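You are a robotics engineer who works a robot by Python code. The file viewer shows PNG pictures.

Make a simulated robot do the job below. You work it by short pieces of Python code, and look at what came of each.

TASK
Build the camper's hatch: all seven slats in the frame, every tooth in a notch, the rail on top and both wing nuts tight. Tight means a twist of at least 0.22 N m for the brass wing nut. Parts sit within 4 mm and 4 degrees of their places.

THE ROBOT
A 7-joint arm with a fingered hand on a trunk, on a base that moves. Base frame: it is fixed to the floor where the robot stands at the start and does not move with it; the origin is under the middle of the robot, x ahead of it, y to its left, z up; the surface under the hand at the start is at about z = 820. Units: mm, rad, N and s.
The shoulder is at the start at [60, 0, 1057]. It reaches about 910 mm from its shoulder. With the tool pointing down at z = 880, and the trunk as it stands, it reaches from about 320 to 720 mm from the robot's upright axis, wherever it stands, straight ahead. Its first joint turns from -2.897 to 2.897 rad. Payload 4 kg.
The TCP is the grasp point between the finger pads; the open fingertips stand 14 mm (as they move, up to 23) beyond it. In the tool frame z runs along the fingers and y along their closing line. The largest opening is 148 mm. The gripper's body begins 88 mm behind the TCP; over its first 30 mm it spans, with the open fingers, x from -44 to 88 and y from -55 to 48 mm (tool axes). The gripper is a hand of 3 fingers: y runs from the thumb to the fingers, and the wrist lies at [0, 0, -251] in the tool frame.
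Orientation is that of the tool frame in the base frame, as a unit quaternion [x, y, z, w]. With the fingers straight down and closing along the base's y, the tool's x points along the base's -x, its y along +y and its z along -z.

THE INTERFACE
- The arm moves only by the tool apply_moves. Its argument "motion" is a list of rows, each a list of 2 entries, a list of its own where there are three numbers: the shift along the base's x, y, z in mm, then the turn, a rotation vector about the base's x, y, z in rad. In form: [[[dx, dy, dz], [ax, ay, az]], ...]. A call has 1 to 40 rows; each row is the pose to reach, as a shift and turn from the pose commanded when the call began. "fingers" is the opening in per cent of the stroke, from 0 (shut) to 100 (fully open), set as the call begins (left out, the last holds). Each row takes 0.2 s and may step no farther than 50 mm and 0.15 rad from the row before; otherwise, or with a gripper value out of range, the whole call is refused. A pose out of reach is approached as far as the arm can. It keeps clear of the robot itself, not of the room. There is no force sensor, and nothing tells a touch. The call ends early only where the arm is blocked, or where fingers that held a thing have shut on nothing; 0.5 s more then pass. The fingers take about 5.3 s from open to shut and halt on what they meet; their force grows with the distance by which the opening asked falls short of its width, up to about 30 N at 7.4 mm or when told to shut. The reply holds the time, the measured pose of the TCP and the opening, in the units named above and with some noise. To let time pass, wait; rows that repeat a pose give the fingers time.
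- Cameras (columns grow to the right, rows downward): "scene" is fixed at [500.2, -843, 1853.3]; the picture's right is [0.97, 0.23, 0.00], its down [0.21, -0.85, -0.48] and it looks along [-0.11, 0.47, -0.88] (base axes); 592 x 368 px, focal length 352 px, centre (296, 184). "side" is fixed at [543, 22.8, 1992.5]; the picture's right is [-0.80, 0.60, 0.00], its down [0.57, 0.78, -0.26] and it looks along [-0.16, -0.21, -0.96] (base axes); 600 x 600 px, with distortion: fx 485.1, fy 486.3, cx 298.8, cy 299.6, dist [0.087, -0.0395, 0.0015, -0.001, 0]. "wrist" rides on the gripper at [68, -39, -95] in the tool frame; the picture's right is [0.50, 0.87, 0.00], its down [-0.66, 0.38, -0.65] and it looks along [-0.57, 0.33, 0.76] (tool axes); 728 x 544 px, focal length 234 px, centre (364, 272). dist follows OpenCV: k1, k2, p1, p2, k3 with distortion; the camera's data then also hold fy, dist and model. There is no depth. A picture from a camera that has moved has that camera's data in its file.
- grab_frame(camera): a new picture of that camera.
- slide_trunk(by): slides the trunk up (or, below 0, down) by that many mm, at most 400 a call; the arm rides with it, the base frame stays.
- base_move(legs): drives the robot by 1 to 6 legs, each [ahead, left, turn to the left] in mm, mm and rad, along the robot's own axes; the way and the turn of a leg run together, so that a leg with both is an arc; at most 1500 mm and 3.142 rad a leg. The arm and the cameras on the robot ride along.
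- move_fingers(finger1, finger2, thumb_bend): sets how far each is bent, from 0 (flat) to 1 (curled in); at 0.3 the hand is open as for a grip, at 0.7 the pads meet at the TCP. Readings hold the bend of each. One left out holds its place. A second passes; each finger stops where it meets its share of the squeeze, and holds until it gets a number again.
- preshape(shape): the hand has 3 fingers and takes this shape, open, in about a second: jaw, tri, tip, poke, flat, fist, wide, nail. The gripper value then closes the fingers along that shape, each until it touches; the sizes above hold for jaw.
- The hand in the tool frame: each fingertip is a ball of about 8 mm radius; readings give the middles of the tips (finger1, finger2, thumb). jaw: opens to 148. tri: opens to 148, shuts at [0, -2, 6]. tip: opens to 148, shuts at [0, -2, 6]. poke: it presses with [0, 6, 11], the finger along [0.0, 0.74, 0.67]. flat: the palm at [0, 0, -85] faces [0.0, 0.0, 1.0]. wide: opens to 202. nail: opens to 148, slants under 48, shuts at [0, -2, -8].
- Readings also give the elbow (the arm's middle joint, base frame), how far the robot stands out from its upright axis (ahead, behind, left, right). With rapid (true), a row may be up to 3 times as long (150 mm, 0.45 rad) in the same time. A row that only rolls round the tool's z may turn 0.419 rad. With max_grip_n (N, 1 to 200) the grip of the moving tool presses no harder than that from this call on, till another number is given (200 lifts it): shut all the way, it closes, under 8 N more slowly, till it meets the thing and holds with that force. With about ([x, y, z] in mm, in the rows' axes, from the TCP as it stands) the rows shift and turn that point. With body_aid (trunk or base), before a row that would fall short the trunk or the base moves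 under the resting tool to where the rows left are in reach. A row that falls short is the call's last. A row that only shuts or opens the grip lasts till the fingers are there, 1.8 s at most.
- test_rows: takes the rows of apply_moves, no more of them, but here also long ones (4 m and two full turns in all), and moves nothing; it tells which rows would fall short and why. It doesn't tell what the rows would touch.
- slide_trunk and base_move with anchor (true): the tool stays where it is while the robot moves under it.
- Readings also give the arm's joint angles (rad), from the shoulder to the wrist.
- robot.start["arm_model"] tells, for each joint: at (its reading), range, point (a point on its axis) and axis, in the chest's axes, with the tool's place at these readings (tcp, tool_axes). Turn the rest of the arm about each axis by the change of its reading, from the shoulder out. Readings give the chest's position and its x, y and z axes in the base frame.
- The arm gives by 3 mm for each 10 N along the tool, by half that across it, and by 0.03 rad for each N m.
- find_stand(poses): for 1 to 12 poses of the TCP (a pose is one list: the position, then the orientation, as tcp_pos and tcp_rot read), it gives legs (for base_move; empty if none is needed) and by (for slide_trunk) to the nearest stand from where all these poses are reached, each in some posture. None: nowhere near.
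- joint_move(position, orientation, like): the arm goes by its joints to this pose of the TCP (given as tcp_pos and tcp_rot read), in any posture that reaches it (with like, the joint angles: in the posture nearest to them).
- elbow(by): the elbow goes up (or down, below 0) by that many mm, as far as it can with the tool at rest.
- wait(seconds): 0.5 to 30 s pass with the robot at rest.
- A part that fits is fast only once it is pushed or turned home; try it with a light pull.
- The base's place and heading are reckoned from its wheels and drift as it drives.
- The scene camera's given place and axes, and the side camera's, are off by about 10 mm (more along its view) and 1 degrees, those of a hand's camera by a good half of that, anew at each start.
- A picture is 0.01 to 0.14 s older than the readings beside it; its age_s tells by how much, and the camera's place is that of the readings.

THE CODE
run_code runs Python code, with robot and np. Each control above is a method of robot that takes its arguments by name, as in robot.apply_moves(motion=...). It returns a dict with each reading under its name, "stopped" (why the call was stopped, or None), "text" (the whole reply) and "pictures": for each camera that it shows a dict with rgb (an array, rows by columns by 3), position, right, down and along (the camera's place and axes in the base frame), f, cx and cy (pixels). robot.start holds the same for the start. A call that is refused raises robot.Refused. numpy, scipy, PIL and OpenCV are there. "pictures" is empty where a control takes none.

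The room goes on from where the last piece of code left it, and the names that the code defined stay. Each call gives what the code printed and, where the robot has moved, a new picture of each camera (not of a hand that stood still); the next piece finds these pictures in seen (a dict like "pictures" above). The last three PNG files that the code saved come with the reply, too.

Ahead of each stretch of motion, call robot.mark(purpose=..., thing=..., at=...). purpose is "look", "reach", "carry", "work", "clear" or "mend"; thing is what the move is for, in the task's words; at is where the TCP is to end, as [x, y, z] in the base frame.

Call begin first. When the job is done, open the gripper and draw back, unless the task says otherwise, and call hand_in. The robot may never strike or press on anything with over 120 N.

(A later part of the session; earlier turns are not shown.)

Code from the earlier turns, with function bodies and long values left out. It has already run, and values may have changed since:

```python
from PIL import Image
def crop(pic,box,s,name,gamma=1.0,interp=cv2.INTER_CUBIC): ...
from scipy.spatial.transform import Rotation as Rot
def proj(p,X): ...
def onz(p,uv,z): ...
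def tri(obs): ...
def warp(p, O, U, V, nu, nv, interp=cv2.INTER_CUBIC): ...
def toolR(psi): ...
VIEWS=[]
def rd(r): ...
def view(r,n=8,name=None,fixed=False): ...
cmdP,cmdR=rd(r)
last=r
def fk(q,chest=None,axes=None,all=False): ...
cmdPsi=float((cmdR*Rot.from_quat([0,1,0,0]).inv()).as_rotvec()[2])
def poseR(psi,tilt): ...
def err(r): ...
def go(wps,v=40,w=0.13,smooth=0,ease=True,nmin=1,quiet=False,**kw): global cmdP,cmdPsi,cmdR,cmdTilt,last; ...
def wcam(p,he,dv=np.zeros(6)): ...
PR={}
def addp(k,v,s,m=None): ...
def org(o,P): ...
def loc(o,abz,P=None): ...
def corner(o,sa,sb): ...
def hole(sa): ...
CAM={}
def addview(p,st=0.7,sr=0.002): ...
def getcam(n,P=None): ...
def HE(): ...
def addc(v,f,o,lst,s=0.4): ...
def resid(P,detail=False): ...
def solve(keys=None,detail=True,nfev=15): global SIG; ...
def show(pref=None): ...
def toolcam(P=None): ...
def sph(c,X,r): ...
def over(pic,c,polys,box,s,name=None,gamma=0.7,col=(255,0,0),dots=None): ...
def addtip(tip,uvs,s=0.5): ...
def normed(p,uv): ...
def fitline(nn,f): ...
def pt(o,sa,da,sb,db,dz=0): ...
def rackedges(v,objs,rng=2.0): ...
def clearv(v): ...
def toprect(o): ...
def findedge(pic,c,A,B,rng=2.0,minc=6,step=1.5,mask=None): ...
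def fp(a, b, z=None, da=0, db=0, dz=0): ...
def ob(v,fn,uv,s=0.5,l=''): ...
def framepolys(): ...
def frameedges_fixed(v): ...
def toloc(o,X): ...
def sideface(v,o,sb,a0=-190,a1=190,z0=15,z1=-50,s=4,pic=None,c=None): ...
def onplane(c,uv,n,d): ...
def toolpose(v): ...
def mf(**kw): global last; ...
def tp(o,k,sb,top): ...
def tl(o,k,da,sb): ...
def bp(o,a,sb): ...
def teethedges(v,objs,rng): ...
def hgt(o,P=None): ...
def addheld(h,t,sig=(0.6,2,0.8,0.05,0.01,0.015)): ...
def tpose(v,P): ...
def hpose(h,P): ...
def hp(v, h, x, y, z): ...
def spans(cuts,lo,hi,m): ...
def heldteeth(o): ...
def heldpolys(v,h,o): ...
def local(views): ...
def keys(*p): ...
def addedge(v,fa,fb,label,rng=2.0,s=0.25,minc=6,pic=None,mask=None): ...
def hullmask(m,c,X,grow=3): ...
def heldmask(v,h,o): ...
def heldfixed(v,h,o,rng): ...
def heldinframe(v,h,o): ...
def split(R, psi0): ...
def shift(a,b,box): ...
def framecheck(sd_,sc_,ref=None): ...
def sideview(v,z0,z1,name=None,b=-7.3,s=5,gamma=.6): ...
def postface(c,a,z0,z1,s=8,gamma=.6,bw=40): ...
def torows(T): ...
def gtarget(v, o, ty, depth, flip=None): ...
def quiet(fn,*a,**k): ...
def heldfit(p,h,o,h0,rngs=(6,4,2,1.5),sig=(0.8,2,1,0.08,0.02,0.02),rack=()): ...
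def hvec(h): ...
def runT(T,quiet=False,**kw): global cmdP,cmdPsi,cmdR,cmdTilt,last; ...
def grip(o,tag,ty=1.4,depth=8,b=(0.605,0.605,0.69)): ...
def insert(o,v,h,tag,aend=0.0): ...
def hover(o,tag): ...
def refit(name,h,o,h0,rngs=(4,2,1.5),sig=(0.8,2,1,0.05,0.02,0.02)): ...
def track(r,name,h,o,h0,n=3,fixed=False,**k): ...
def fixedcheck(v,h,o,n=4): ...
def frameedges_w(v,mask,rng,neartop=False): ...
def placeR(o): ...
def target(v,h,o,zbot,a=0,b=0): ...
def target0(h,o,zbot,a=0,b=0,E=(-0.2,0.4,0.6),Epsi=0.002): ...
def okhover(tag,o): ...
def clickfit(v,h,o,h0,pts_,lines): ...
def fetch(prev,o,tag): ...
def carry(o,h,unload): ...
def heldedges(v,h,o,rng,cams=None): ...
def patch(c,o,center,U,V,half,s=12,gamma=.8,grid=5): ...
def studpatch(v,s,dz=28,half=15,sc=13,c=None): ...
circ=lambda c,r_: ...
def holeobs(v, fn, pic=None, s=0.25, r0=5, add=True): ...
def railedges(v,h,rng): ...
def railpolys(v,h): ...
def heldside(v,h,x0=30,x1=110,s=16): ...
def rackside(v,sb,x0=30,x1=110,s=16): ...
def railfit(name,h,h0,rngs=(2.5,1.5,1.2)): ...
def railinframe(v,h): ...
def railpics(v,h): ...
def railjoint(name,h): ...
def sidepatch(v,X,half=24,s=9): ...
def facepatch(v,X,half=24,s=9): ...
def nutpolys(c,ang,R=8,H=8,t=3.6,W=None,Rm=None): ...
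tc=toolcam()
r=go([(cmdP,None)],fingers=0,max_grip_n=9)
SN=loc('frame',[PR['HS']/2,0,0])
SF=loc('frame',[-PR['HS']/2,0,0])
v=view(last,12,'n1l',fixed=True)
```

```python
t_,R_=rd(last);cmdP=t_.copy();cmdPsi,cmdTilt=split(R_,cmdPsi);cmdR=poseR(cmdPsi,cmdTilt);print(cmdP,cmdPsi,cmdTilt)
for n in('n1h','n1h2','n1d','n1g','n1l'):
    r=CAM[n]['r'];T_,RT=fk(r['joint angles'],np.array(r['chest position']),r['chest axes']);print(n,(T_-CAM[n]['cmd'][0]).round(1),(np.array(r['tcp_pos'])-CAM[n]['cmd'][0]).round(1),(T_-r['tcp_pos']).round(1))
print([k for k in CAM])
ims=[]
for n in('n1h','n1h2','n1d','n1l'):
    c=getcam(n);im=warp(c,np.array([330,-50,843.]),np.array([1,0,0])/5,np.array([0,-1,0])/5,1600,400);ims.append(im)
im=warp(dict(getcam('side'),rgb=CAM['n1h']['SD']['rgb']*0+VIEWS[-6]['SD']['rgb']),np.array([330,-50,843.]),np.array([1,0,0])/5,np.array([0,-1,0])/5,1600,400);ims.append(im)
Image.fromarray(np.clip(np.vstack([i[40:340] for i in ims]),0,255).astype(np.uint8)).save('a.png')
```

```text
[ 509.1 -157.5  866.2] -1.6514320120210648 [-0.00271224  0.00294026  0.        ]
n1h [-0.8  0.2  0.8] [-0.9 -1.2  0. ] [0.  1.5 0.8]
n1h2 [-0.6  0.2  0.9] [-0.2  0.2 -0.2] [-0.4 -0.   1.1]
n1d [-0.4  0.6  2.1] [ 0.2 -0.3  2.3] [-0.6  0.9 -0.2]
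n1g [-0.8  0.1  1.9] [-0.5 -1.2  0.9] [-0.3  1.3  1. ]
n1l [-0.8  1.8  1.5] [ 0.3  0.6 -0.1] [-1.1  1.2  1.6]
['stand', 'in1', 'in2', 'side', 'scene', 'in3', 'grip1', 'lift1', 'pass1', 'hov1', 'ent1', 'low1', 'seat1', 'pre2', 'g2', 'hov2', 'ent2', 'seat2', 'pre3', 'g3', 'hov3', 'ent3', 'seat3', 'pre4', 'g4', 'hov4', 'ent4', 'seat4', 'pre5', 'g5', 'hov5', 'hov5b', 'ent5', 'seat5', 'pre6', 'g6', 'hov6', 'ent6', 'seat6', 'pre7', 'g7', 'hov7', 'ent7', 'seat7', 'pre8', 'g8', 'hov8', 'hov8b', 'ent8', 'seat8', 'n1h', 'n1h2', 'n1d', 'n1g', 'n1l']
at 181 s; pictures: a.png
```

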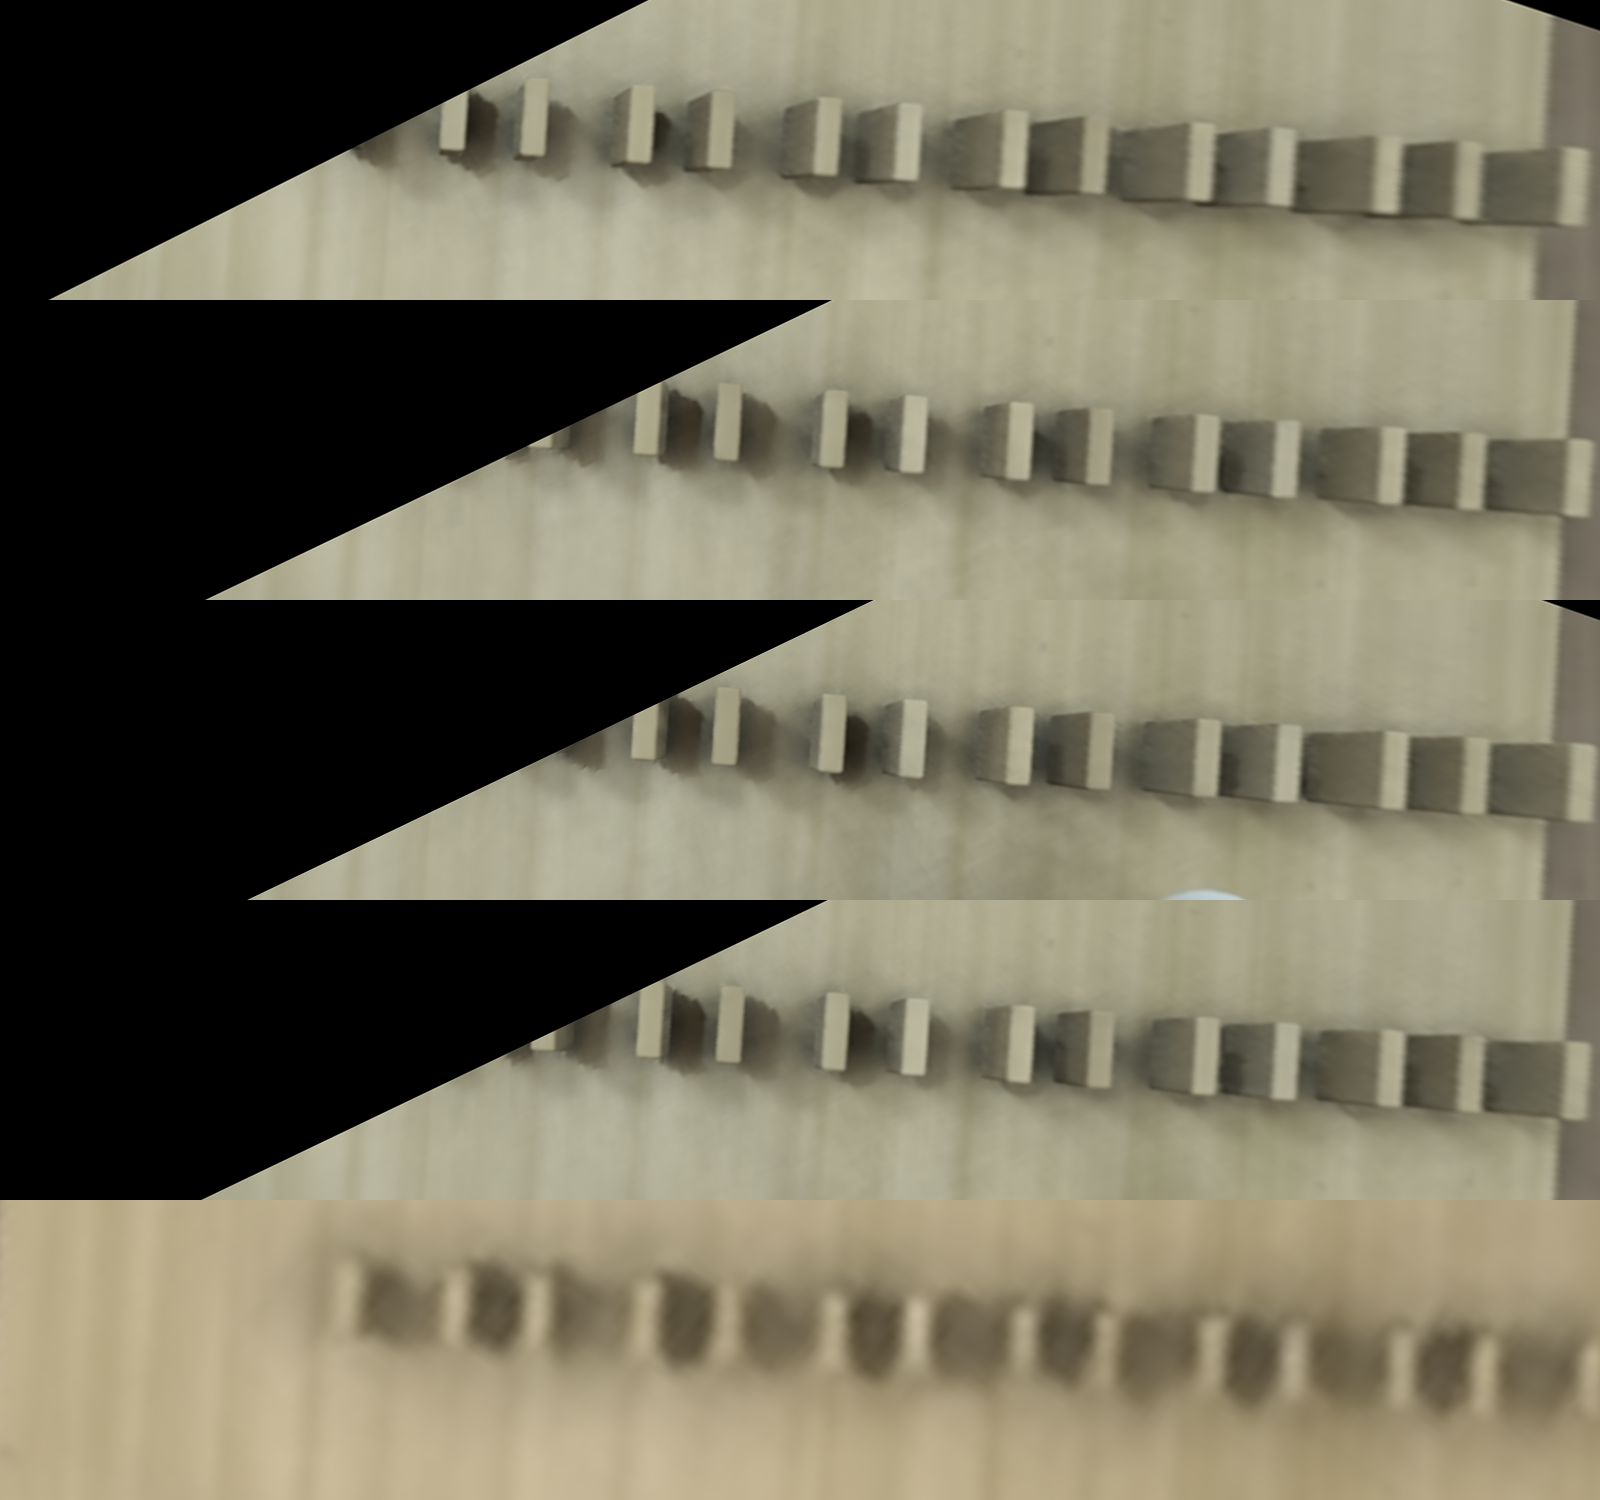

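```python
hs=sorted({k.split('.')[0] for k in PR if '.' in k and k.split('.')[0] not in CAM});print(hs)
for h in hs:
    try: print(h,np.round(hvec(h),3))
    except Exception as e: pass
print([(n,CAM[n]['r']['time']) for n in CAM if 'r' in CAM[n]])
for n in ('g2','g3','g4','g5','hov5','g6','g7','hov7','g8'): print(n,CAM[n]['r']['fingertips'],CAM[n]['r']['opening'],CAM[n]['r']['bend'])
```

```text
['blue', 'board', 'brown', 'cream', 'frame', 'green', 'grey', 'h2', 'h2b', 'h3', 'h4', 'h5', 'h6', 'h7', 'h8', 'hE2', 'hE3', 'hE4', 'hE5', 'hE6', 'hE7', 'hE8', 'hH3', 'hH4', 'hH5', 'hH5b', 'hH6', 'hH7', 'hH8', 'hH8b', 'hS2', 'hS3', 'hS4', 'hS5', 'hS6', 'hS7', 'hS8', 'hb', 'hb2', 'hb3', 'hb4', 'rack', 'rail', 'red', 't', 'white']
h2 [-0.253  4.731 -3.646  0.074  0.001 -0.004]
h2b [-0.461  3.902 -3.91   0.061 -0.    -0.002]
h3 [-0.244  1.462 -3.13  -0.018 -0.002  0.004]
h4 [-0.177  1.567 -2.055 -0.027  0.009  0.001]
h5 [-0.376  3.488 -3.173  0.088 -0.004 -0.001]
h6 [ 0.298  2.187 -3.709  0.03  -0.     0.   ]
h7 [-0.177  2.07  -3.804 -0.004 -0.007 -0.002]
h8 [-1.8    1.259 -4.92   0.006  0.001  0.004]
hE2 [-0.596  3.865 -3.945  0.059 -0.001 -0.002]
hE3 [-0.499  1.955 -2.476 -0.015 -0.002 -0.011]
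hE4 [ 1.01   0.494 -0.886 -0.035  0.009 -0.002]
hE5 [-1.111  3.1   -1.659  0.085  0.087 -0.091]
hE6 [ 0.794  2.224 -5.016  0.054  0.021 -0.002]
hE7 [-0.32   1.569 -3.725 -0.016 -0.012  0.012]
hE8 [-1.778  2.566 -5.167  0.039 -0.     0.003]
hH3 [-0.417  1.85  -2.768 -0.017 -0.002 -0.009]
hH4 [ 0.594  0.335 -1.055 -0.038  0.012 -0.001]
hH5 [-0.575  3.006 -1.947  0.087  0.06  -0.092]
hH5b [-1.015  3.061 -1.658  0.086  0.086 -0.091]
hH6 [ 0.613  2.208 -5.003  0.052  0.021 -0.001]
hH7 [-0.244  1.786 -3.39  -0.012 -0.014  0.013]
hH8 [-1.734  1.886 -5.851  0.026  0.004 -0.   ]
hH8b [-1.758  2.628 -5.355  0.047  0.001  0.001]
hS2 [-0.792  5.732 -5.177  0.065 -0.001 -0.001]
hS3 [-0.801  1.586 -3.185 -0.013  0.004 -0.014]
hS4 [ 0.381  1.335 -1.387 -0.029  0.014 -0.   ]
hS5 [-2.186  3.992 -1.862  0.085  0.103 -0.097]
hS6 [ 1.076  2.248 -6.01   0.083  0.027 -0.006]
hS7 [-0.375  1.638 -3.883 -0.016 -0.017  0.011]
hS8 [-2.036  2.83  -5.619  0.054  0.004  0.   ]
hb [-1.077 -3.288 -2.767  0.023  0.012  0.001]
hb2 [-1.624 -3.245 -2.587  0.021  0.012  0.001]
hb3 [-0.168 -3.38  -2.555  0.013  0.058 -0.001]
hb4 [ 0.621 -3.263 -3.883  0.018  0.052 -0.001]
[('stand', 7.7), ('in1', 10.0), ('in2', 12.1), ('in3', 16.0), ('grip1', 20.5), ('lift1', 24.9), ('pass1', 28.6), ('hov1', 30.6), ('ent1', 32.3), ('low1', 35.8), ('seat1', 37.8), ('pre2', 45.9), ('g2', 48.4), ('hov2', 54.8), ('ent2', 56.1), ('seat2', 59.2), ('pre3', 65.5), ('g3', 68.1), ('hov3', 73.0), ('ent3', 74.2), ('seat3', 76.7), ('pre4', 83.0), ('g4', 85.5), ('hov4', 90.3), ('ent4', 91.5), ('seat4', 94.0), ('pre5', 99.9), ('g5', 102.6), ('hov5', 109.0), ('hov5b', 110.7), ('ent5', 112.3), ('seat5', 114.4), ('pre6', 121.9), ('g6', 124.4), ('hov6', 129.2), ('ent6', 130.8), ('seat6', 132.4), ('pre7', 139.7), ('g7', 142.2), ('hov7', 148.6),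 ('ent7', 150.2), ('seat7', 151.4), ('pre8', 157.2), ('g8', 159.8), ('hov8', 165.1), ('hov8b', 166.5), ('ent8', 168.3), ('seat8', 170.1), ('n1h', 176.0), ('n1h2', 177.2), ('n1d', 178.3), ('n1g', 180.0), ('n1l', 181.2)]
g2 [[24.7, 17.4, 6.5], [-25.7, 16.5, 6.2], [-0.2, -9.3, 5.1]] 20.6 [0.58, 0.58, 0.7]
g3 [[23.1, 14.7, 7.2], [-21.8, 14.7, 6.5], [-0.1, -10.1, 6.5]] 19.3 [0.59, 0.6, 0.7]
g4 [[23.1, 14.4, 6.3], [-22.9, 15.8, 6.2], [-0.2, -11.6, 6.8]] 19.3 [0.6, 0.59, 0.7]
g5 [[22.5, 16.3, 7.4], [-24.9, 17.5, 6.4], [0.3, -10.2, 5.6]] 19.2 [0.59, 0.58, 0.69]
hov5 [[24.2, 13.7, 6.3], [-23.7, 17.9, 7.1], [-0.4, -10.6, 5.6]] 19.2 [0.59, 0.58, 0.68]
g6 [[22.3, 14.1, 6.0], [-23.0, 15.5, 6.1], [0.0, -10.7, 6.1]] 18.8 [0.6, 0.6, 0.68]
g7 [[23.8, 15.3, 5.9], [-22.4, 14.3, 5.7], [0.4, -11.0, 7.0]] 19.5 [0.6, 0.59, 0.69]
hov7 [[23.8, 15.3, 5.9], [-24.8, 14.4, 6.0], [0.4, -11.0, 7.0]] 19.5 [0.6, 0.59, 0.69]
g8 [[48.4, 30.2, 6.8], [-47.5, 29.3, 6.8], [0.3, -26.6, 5.7]] 58.8 [0.44, 0.45, 0.6]
at 181 s; pictures: none, as the robot has not moved
```

```python
WING=np.array([[7.8,2.5],[17.8,7.2],[19.6,15],[16.6,18.2],[11.8,18.2],[7.3,8]],float)
from scipy.optimize import least_squares
def nutpts(x,W=None,t=3.9,H=8):
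    W=WING if W is None else W
    M=Rot.from_rotvec([x[3],x[4],0]).as_matrix()@Rot.from_rotvec([0,0,x[5]]).as_matrix()
    d={'c':[0,0,H]}
    for s,sn in((1,'n'),(-1,'f')):
        for i in range(len(W)):
            for y,yn in((1,'L'),(-1,'R')): d[sn+str(i)+yn]=[s*W[i,0],y*t/2,W[i,1]]
    return {k:M@np.array(p)+x[:3] for k,p in d.items()}
ims=[]
for n,c1,a1,c2 in(('n1d',[356.5,253.3],-0.08,[390.0,291.8]),('n1g',[356.5,256.4],0.06,[391.3,291.6]),('n1l',[361.6,234.9],0.10,[388.0,269.8])):
    c=getcam(n);h1=onz(c,c1,836.9);h2=onz(c,c2,836.9);print(n,h1,h2,h1-h2)
    ims.append(over(CAM[n],c,nutpolys(h1-[0,0,8],np.pi/2+a1,t=3.9)+nutpolys(h2-[0,0,8],np.pi/2-0.065,t=3.9),(332,200,417,325),7))
Image.fromarray(np.hstack(ims)).save('a.png')
```

```text
n1d [ 506.84980224 -159.34716203  836.9       ] [ 538.86750667 -177.64012477  836.9       ] [-32.01770443  18.29296274   0.        ]
n1g [ 506.66061714 -161.23084915  836.9       ] [ 538.00970436 -176.80867202  836.9       ] [-31.34908722  15.57782287   0.        ]
n1l [ 509.67519572 -158.74993534  836.9       ] [ 538.90692732 -176.54843344  836.9       ] [-29.2317316  17.7984981   0.       ]
at 181 s; pictures: a.png
```

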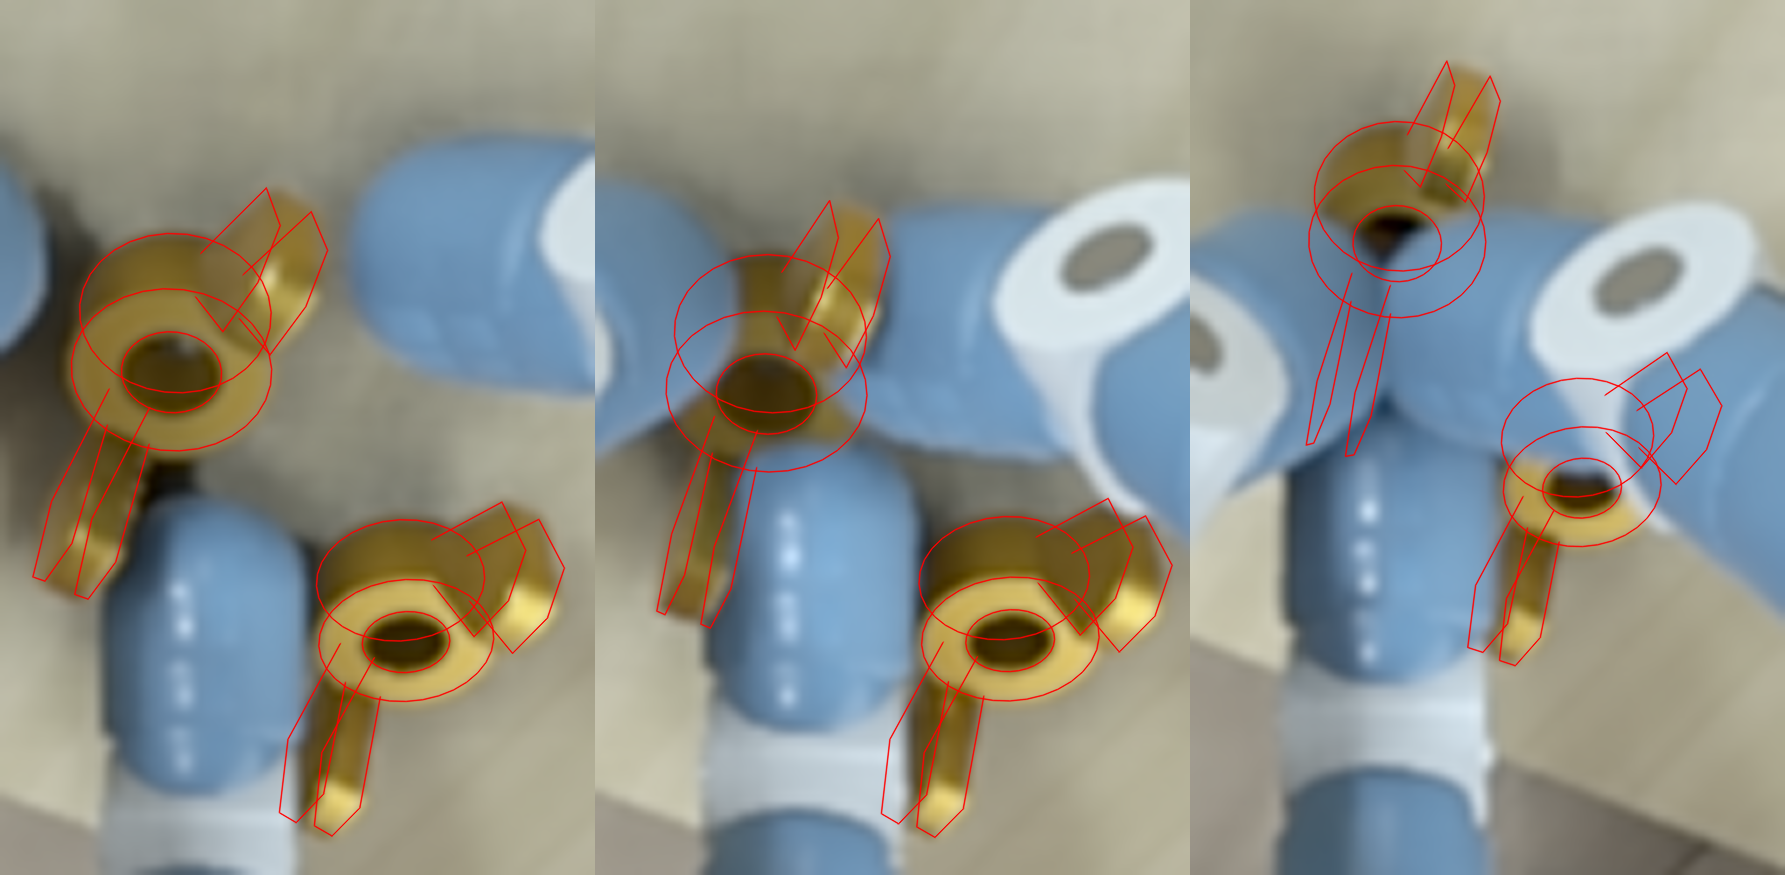

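```python
robot.mark(purpose='mend',thing='wing nut',at=[536.6,-176.6,840])
psiN=-0.065-np.pi/6
r=go([([536.6,-176.6,865],psiN,[0,0,0])],v=25,w=0.145,fingers=19,max_grip_n=12)
v=view(r,12,'n2h',fixed=False);addview(v)
c=getcam('n2h')
crop(v,(300,170,430,300),9,'a.png',0.8)
```

```text
9 rows t 183.4 tcp [536.2, -177.0, 866.7] err [-0.4 -0.4  1.7] [ 0.0013 -0.0025  0.0045] open 28.1 tips [[18.7, 9.9, 5.7], [-19.7, 11.3, 5.8], [0.2, -22.0, 5.9]] q [0.079, 0.735, 0.316, 1.906, -0.4, 0.56, -0.483] elbow [352.6, -262.3, 1374.3] chest [40.7, -251.9, 1146.2]
at 183 s; pictures: scene, wrist, side, a.png
```

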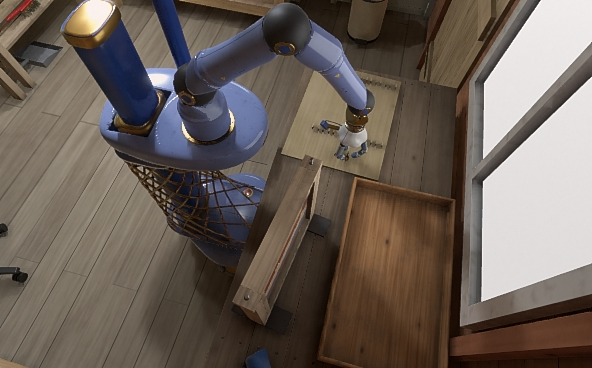

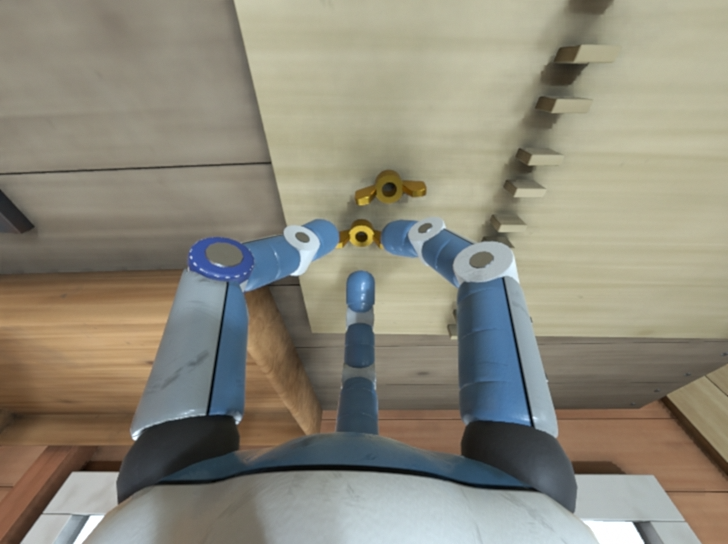

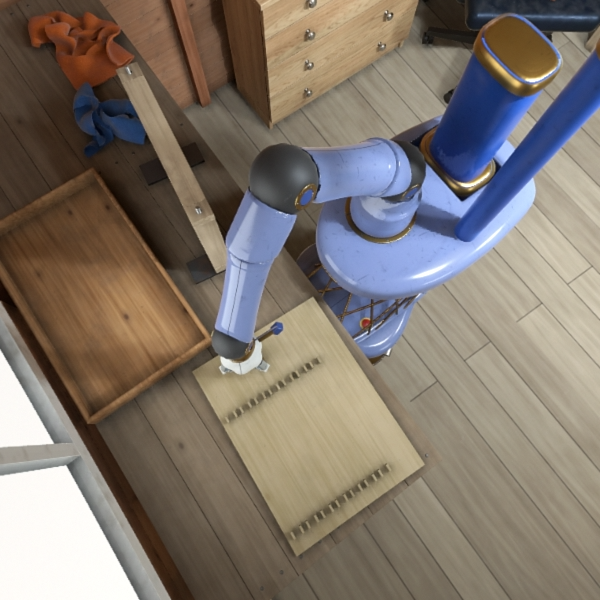

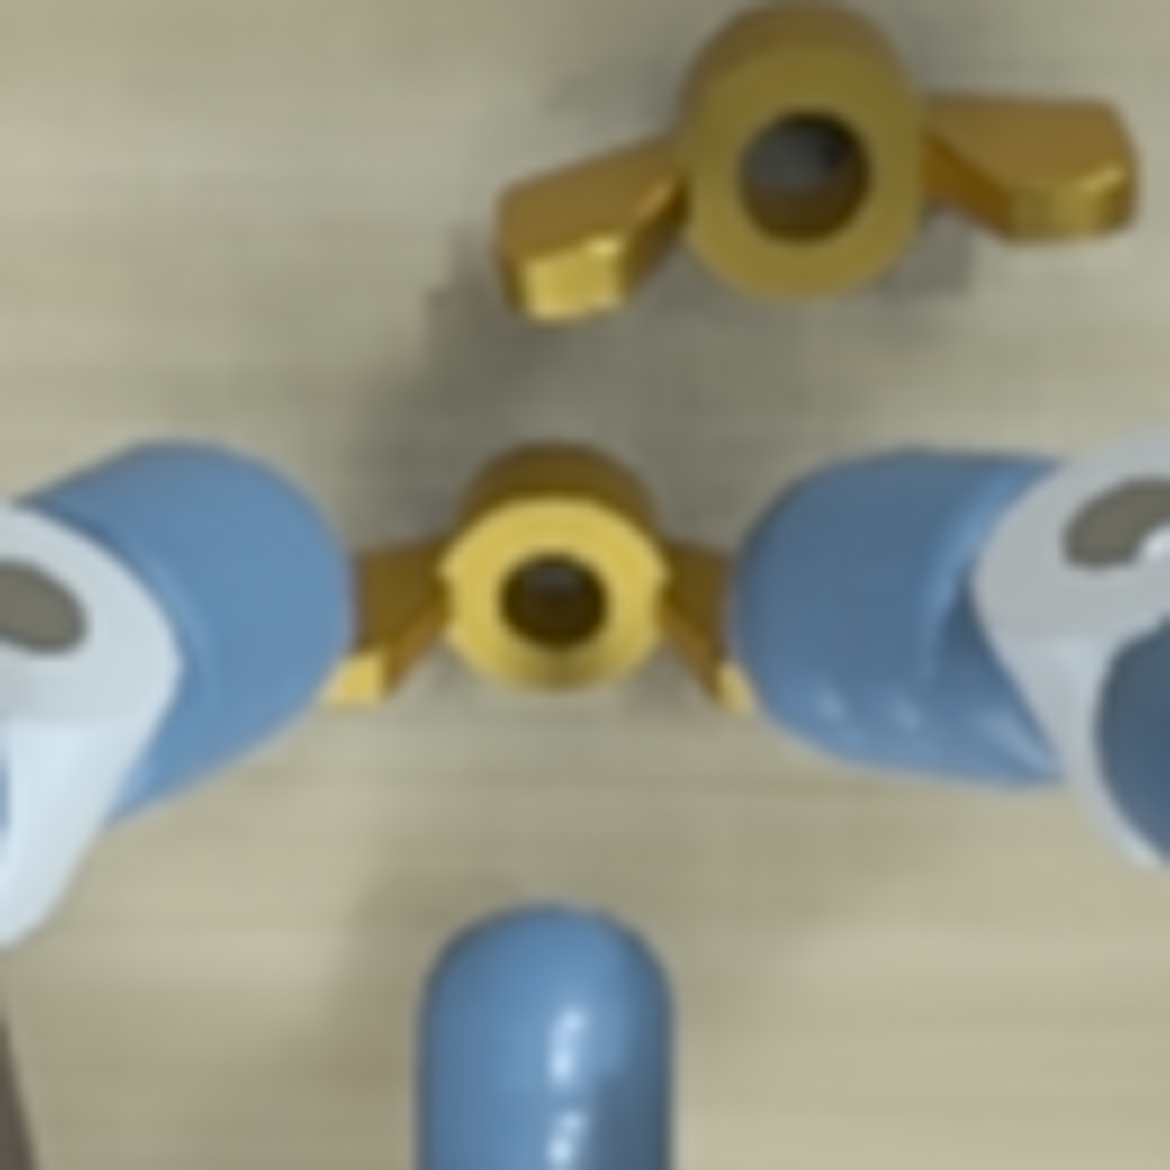

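```python
u2=[300+554/9,170+600/9];u1=[300+804/9,170+176/9]
print(onz(c,u2,836.9),onz(c,u1,836.9))
print(tri([(c,u2),(getcam('n1d'),[390.0,291.8]),(getcam('n1g'),[391.3,291.6]),(getcam('n1h2'),[300+829/9,170+868/9]),(getcam('n1l'),[388,269.8])]))
print(tri([(c,u1),(getcam('n1l'),[361.6,234.9])]))
h1=onz(c,u1,836.9);h2=onz(c,u2,836.9)
over(v,c,nutpolys(h1-[0,0,8],np.pi/2+0.12,t=3.9)+nutpolys(h2-[0,0,8],np.pi/2-0.065,t=3.9),(325,160,435,260),11,'a.png')
print(onz(tc,u2,29),onz(tc,u2,30))
```

```text
[ 539.23939706 -177.08344035  836.9       ] [ 509.5556508  -159.88410369  836.9       ]
(array([ 538.81466683, -176.94741904,  836.81393978]), [array([ 0.2, -0.6]), array([ 0.5, -0.8]), array([1. , 0.4]), array([-0.5,  0.6]), array([-0.4,  0.3])])
(array([ 510.15475305, -159.74119527,  835.21945926]), [array([ 0. , -0.1]), array([0.1, 0.1])])
[-2.09198396  1.2919175  29.        ] [-2.64896525  1.5894793  30.        ]
at 183 s; pictures: a.png
```

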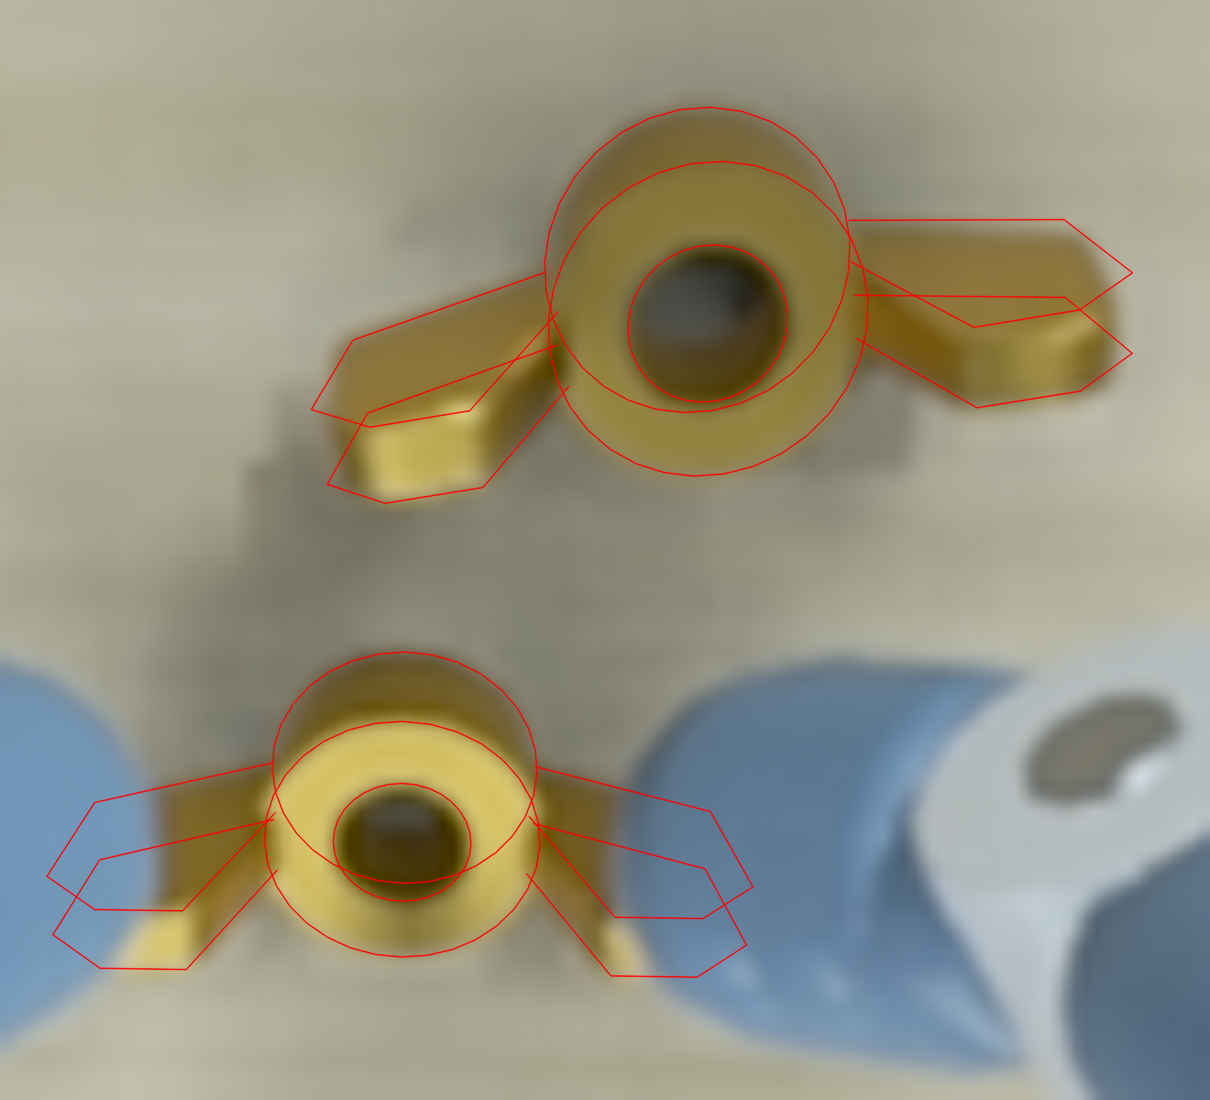

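```python
WING=np.array([[7.8,3.0],[17.8,7.4],[18.8,15],[16.8,18.2],[11.6,18.2],[7.3,8]],float)
r=go([([537.1,-176.7,838.3],None)],v=12)
v=view(r,12,'n2d',fixed=False);addview(v)
def fkerr(r):
    T_,RT=fk(r['joint angles'],np.array(r['chest position']),r['chest axes']);return (T_-cmdP).round(1)
print(fkerr(r))
crop(v,(310,180,430,300),9,'a.png',0.8)
```

```text
4 rows t 184.4 tcp [537.1, -178.2, 843.4] err [ 0.  -1.5  5.1] [ 0.0008 -0.0044 -0.0018] open 29.6 tips [[18.8, 11.1, 4.7], [-19.7, 11.3, 5.8], [0.0, -22.1, 5.9]] q [0.056, 0.789, 0.286, 1.894, -0.419, 0.513, -0.463] elbow [364.6, -257.7, 1361.3] chest [41.3, -252.8, 1145.8]
[ 0.8 -0.8  5.2]
at 184 s; pictures: scene, wrist, side, a.png
```

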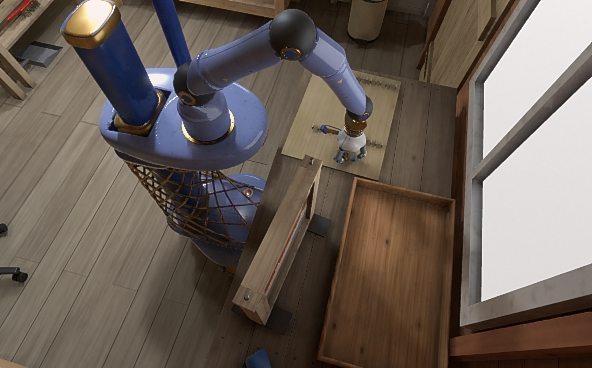

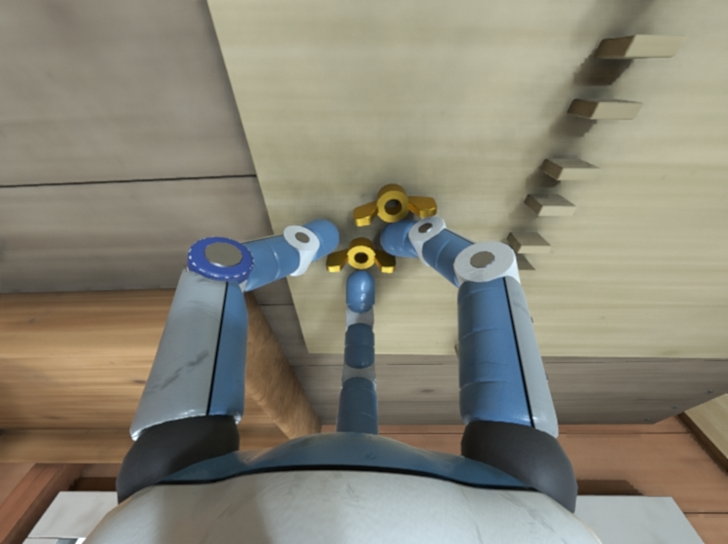

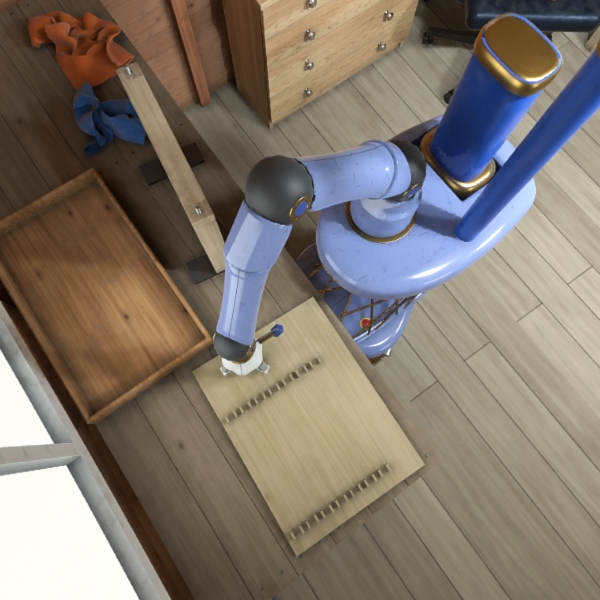

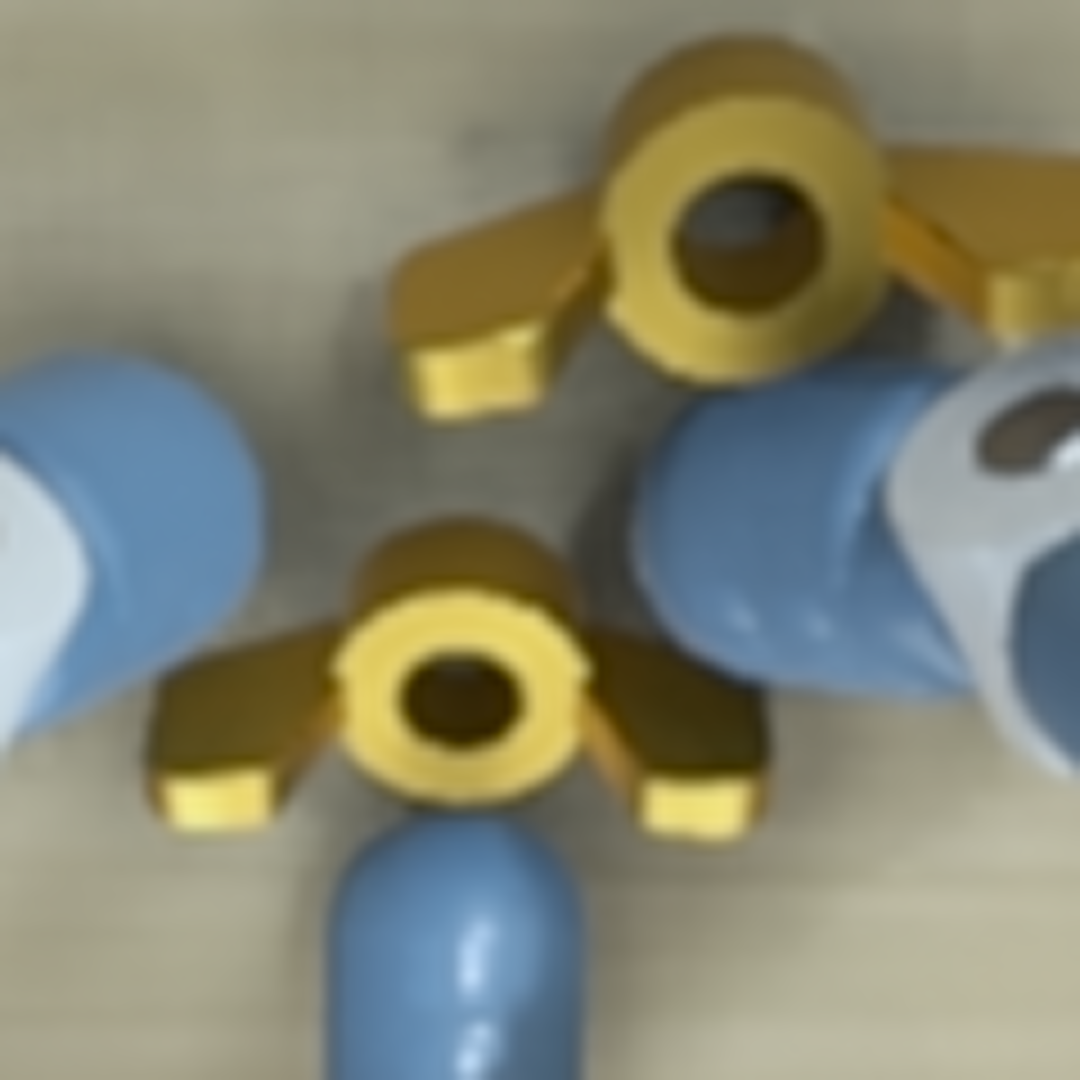

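```python
print(onz(tc,[361.3,257.7],6.5))
robot.mark(purpose='mend',thing='wing nut',at=[536.8,-167.2,846])
r=go([([537.0,-176.0,845.5],psiN+0.02),([536.8,-167.2,846.0],psiN+0.22)],v=7.5,w=0.12,ease=False,fingers=23)
v=view(r,12,'n2e',fixed=False);addview(v)
print(fkerr(r))
crop(v,(310,180,430,300),9,'a.png',0.8)
```

```text
[-1.58091343  1.35767699  6.5       ]
3 rows t 185.5 tcp [535.8, -167.5, 846.6] err [-1.  -0.3  0.6] [-0.0032  0.0047  0.0048] open 33.4 tips [[22.0, 12.4, 6.7], [-21.9, 11.9, 6.3], [0.4, -24.8, 6.0]] q [0.075, 0.794, 0.34, 1.887, -0.482, 0.546, -0.618] elbow [366.4, -259.9, 1357.6] chest [41.0, -253.6, 1145.3]
[-1.  -2.  -0.3]
at 186 s; pictures: scene, wrist, side, a.png
```

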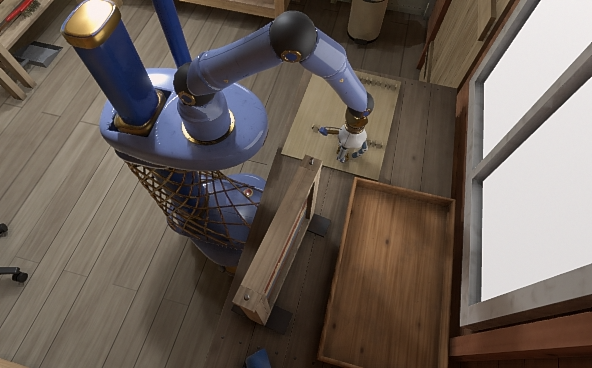

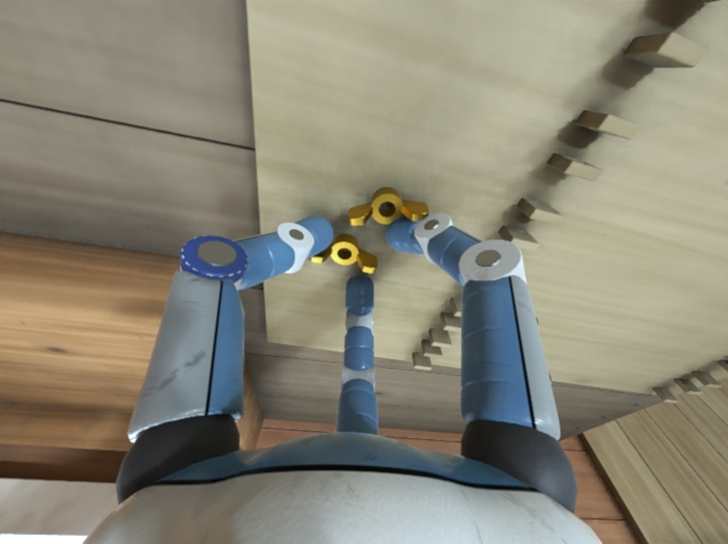

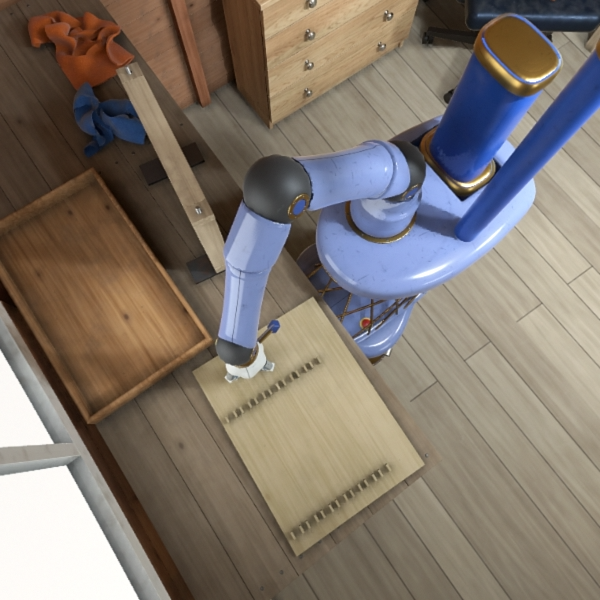

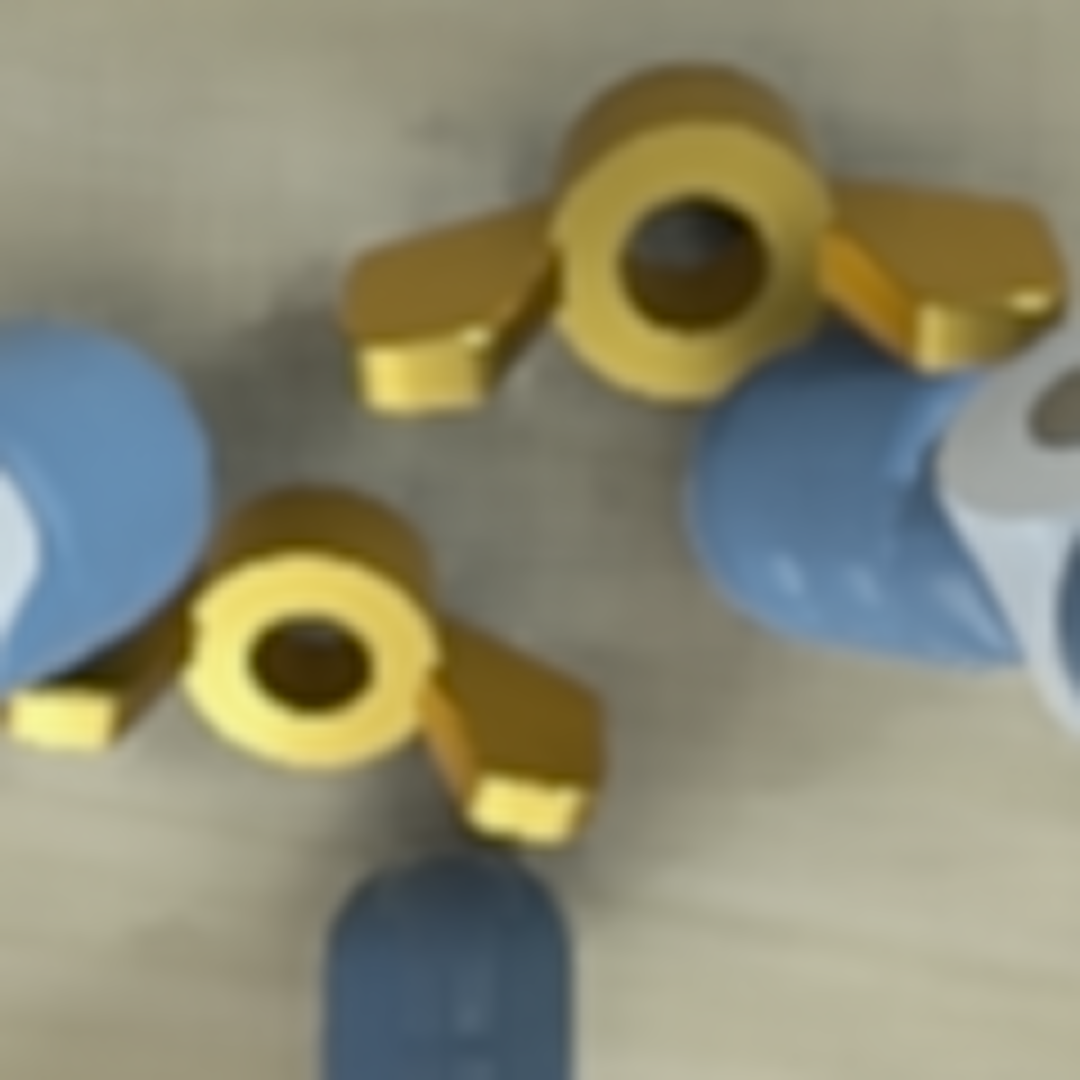

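```python
RUP=np.diag([1.,-1,-1])   # nut upright seen in the tool frame (nut z = -tool z)
def nutM(x): return Rot.from_rotvec([x[3],x[4],0]).as_matrix()@Rot.from_rotvec([0,0,x[5]]).as_matrix()@RUP
NP={'hole':[0,0,8],'A':[14.2,0,18.2],'B':[-14.2,0,18.2]}
def nutfit(obs,x0,sig=(5,5,1.0,0.1,0.1,1),cam=None):
    cam=cam or tc
    def f(x):
        M=nutM(x);return np.r_[np.concatenate([(proj(cam,M@np.array(NP[k])+x[:3])[0]-uv)/0.25 for k,uv in obs.items()]),(x-x0)/np.array(sig)]
    s=least_squares(f,np.array(x0,float));print('nut base',s.x[:3].round(1),'tilt deg',np.degrees(s.x[3:5]).round(1),'ang',np.degrees(s.x[5]).round(1),'res',(s.fun[:-6]*.25).round(2));return s.x
def nutpolysT(x): return [p@nutM(x).T+x[:3] for p in nutpolys(np.zeros(3),0,t=3.9)]
def cuv(x,y,o=(310,180),s=9): return np.array([o[0]+x/s,o[1]+y/s])
xd=nutfit({'hole':cuv(462,698),'A':cuv(696,809),'B':cuv(217,801)},[0,0,14.8,0,0,1.05],(5,5,3,0.003,0.003,1))
xe=nutfit({'hole':cuv(310,663),'A':cuv(528,811),'B':cuv(63,719)},[0,0,17.6,0,0,1.27],(5,5,3,0.003,0.003,1))
def innut(x,pts): return ((np.array(pts)-x[:3])@nutM(x)).round(1)
print(innut(xe,[[7.8,4.5,6],[-8.9,5.15,6],[0,-24.5,6]]))
c=getcam('n2e');print(onz(c,cuv(693,265),836.9),onz(c,cuv(310,663),836.9));c=getcam('n2d');print(onz(c,cuv(748,243),836.9),onz(c,cuv(462,698),836.9))
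print(onz(tc,cuv(693,265),9.6))
over(v,tc,nutpolysT(xe),(300,215,400,295),11,'a.png')
```

```text
nut base [-2.2  1.6 15.4] tilt deg [-0.  0.] ang 60.3 res [-0.14  0.16  0.12 -0.07  0.01 -0.08]
nut base [-6.5 -6.9 18.1] tilt deg [0. 0.] ang 73.6 res [ 0.16  0.12 -0.03 -0.06 -0.11 -0.06]
[[ 15.   10.5  12.2]
 [ 10.9  -5.7  12.2]
 [-15.   11.2  12.1]]
[ 508.45179618 -158.70917502  836.9       ] [ 538.97163985 -176.43303703  836.9       ]
[ 509.75128932 -160.79420199  836.9       ] [ 539.10413634 -177.9223735   836.9       ]
[28.72875546 -1.53560205  9.6       ]
at 186 s; pictures: a.png
```

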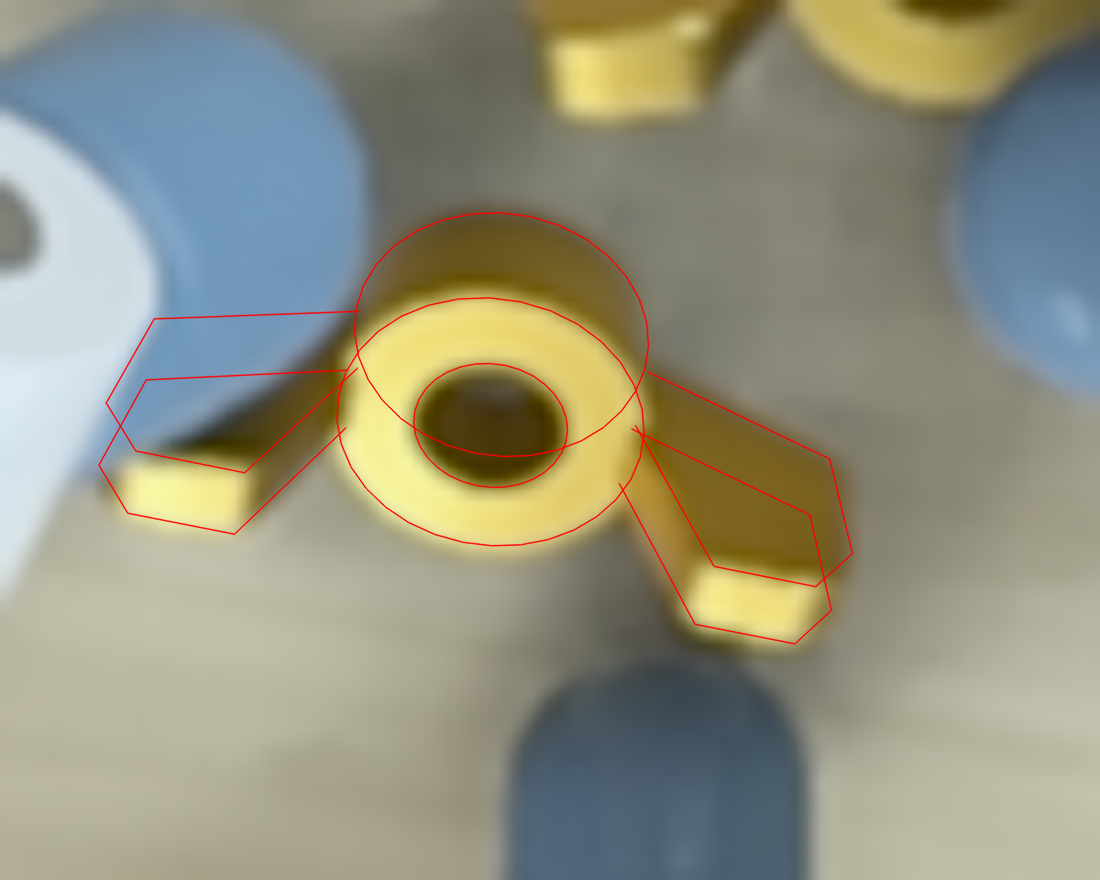

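```python
r=mf(finger1=0.70,finger2=0.697)
v=view(r,12,'n2g',fixed=False);addview(v)
crop(v,(300,180,420,300),9,'a.png',0.8)
```

```text
t 186.9 tcp [535.8, -167.7, 846.5] err [-1.  -0.5  0.5] [-0.0032  0.0047  0.0024] open 17.9 bend [0.67, 0.68, 0.61] tips [[10.6, 6.0, 7.4], [-10.5, 6.4, 7.7], [0.4, -24.8, 6.0]]
at 187 s; pictures: scene, wrist, side, a.png
```

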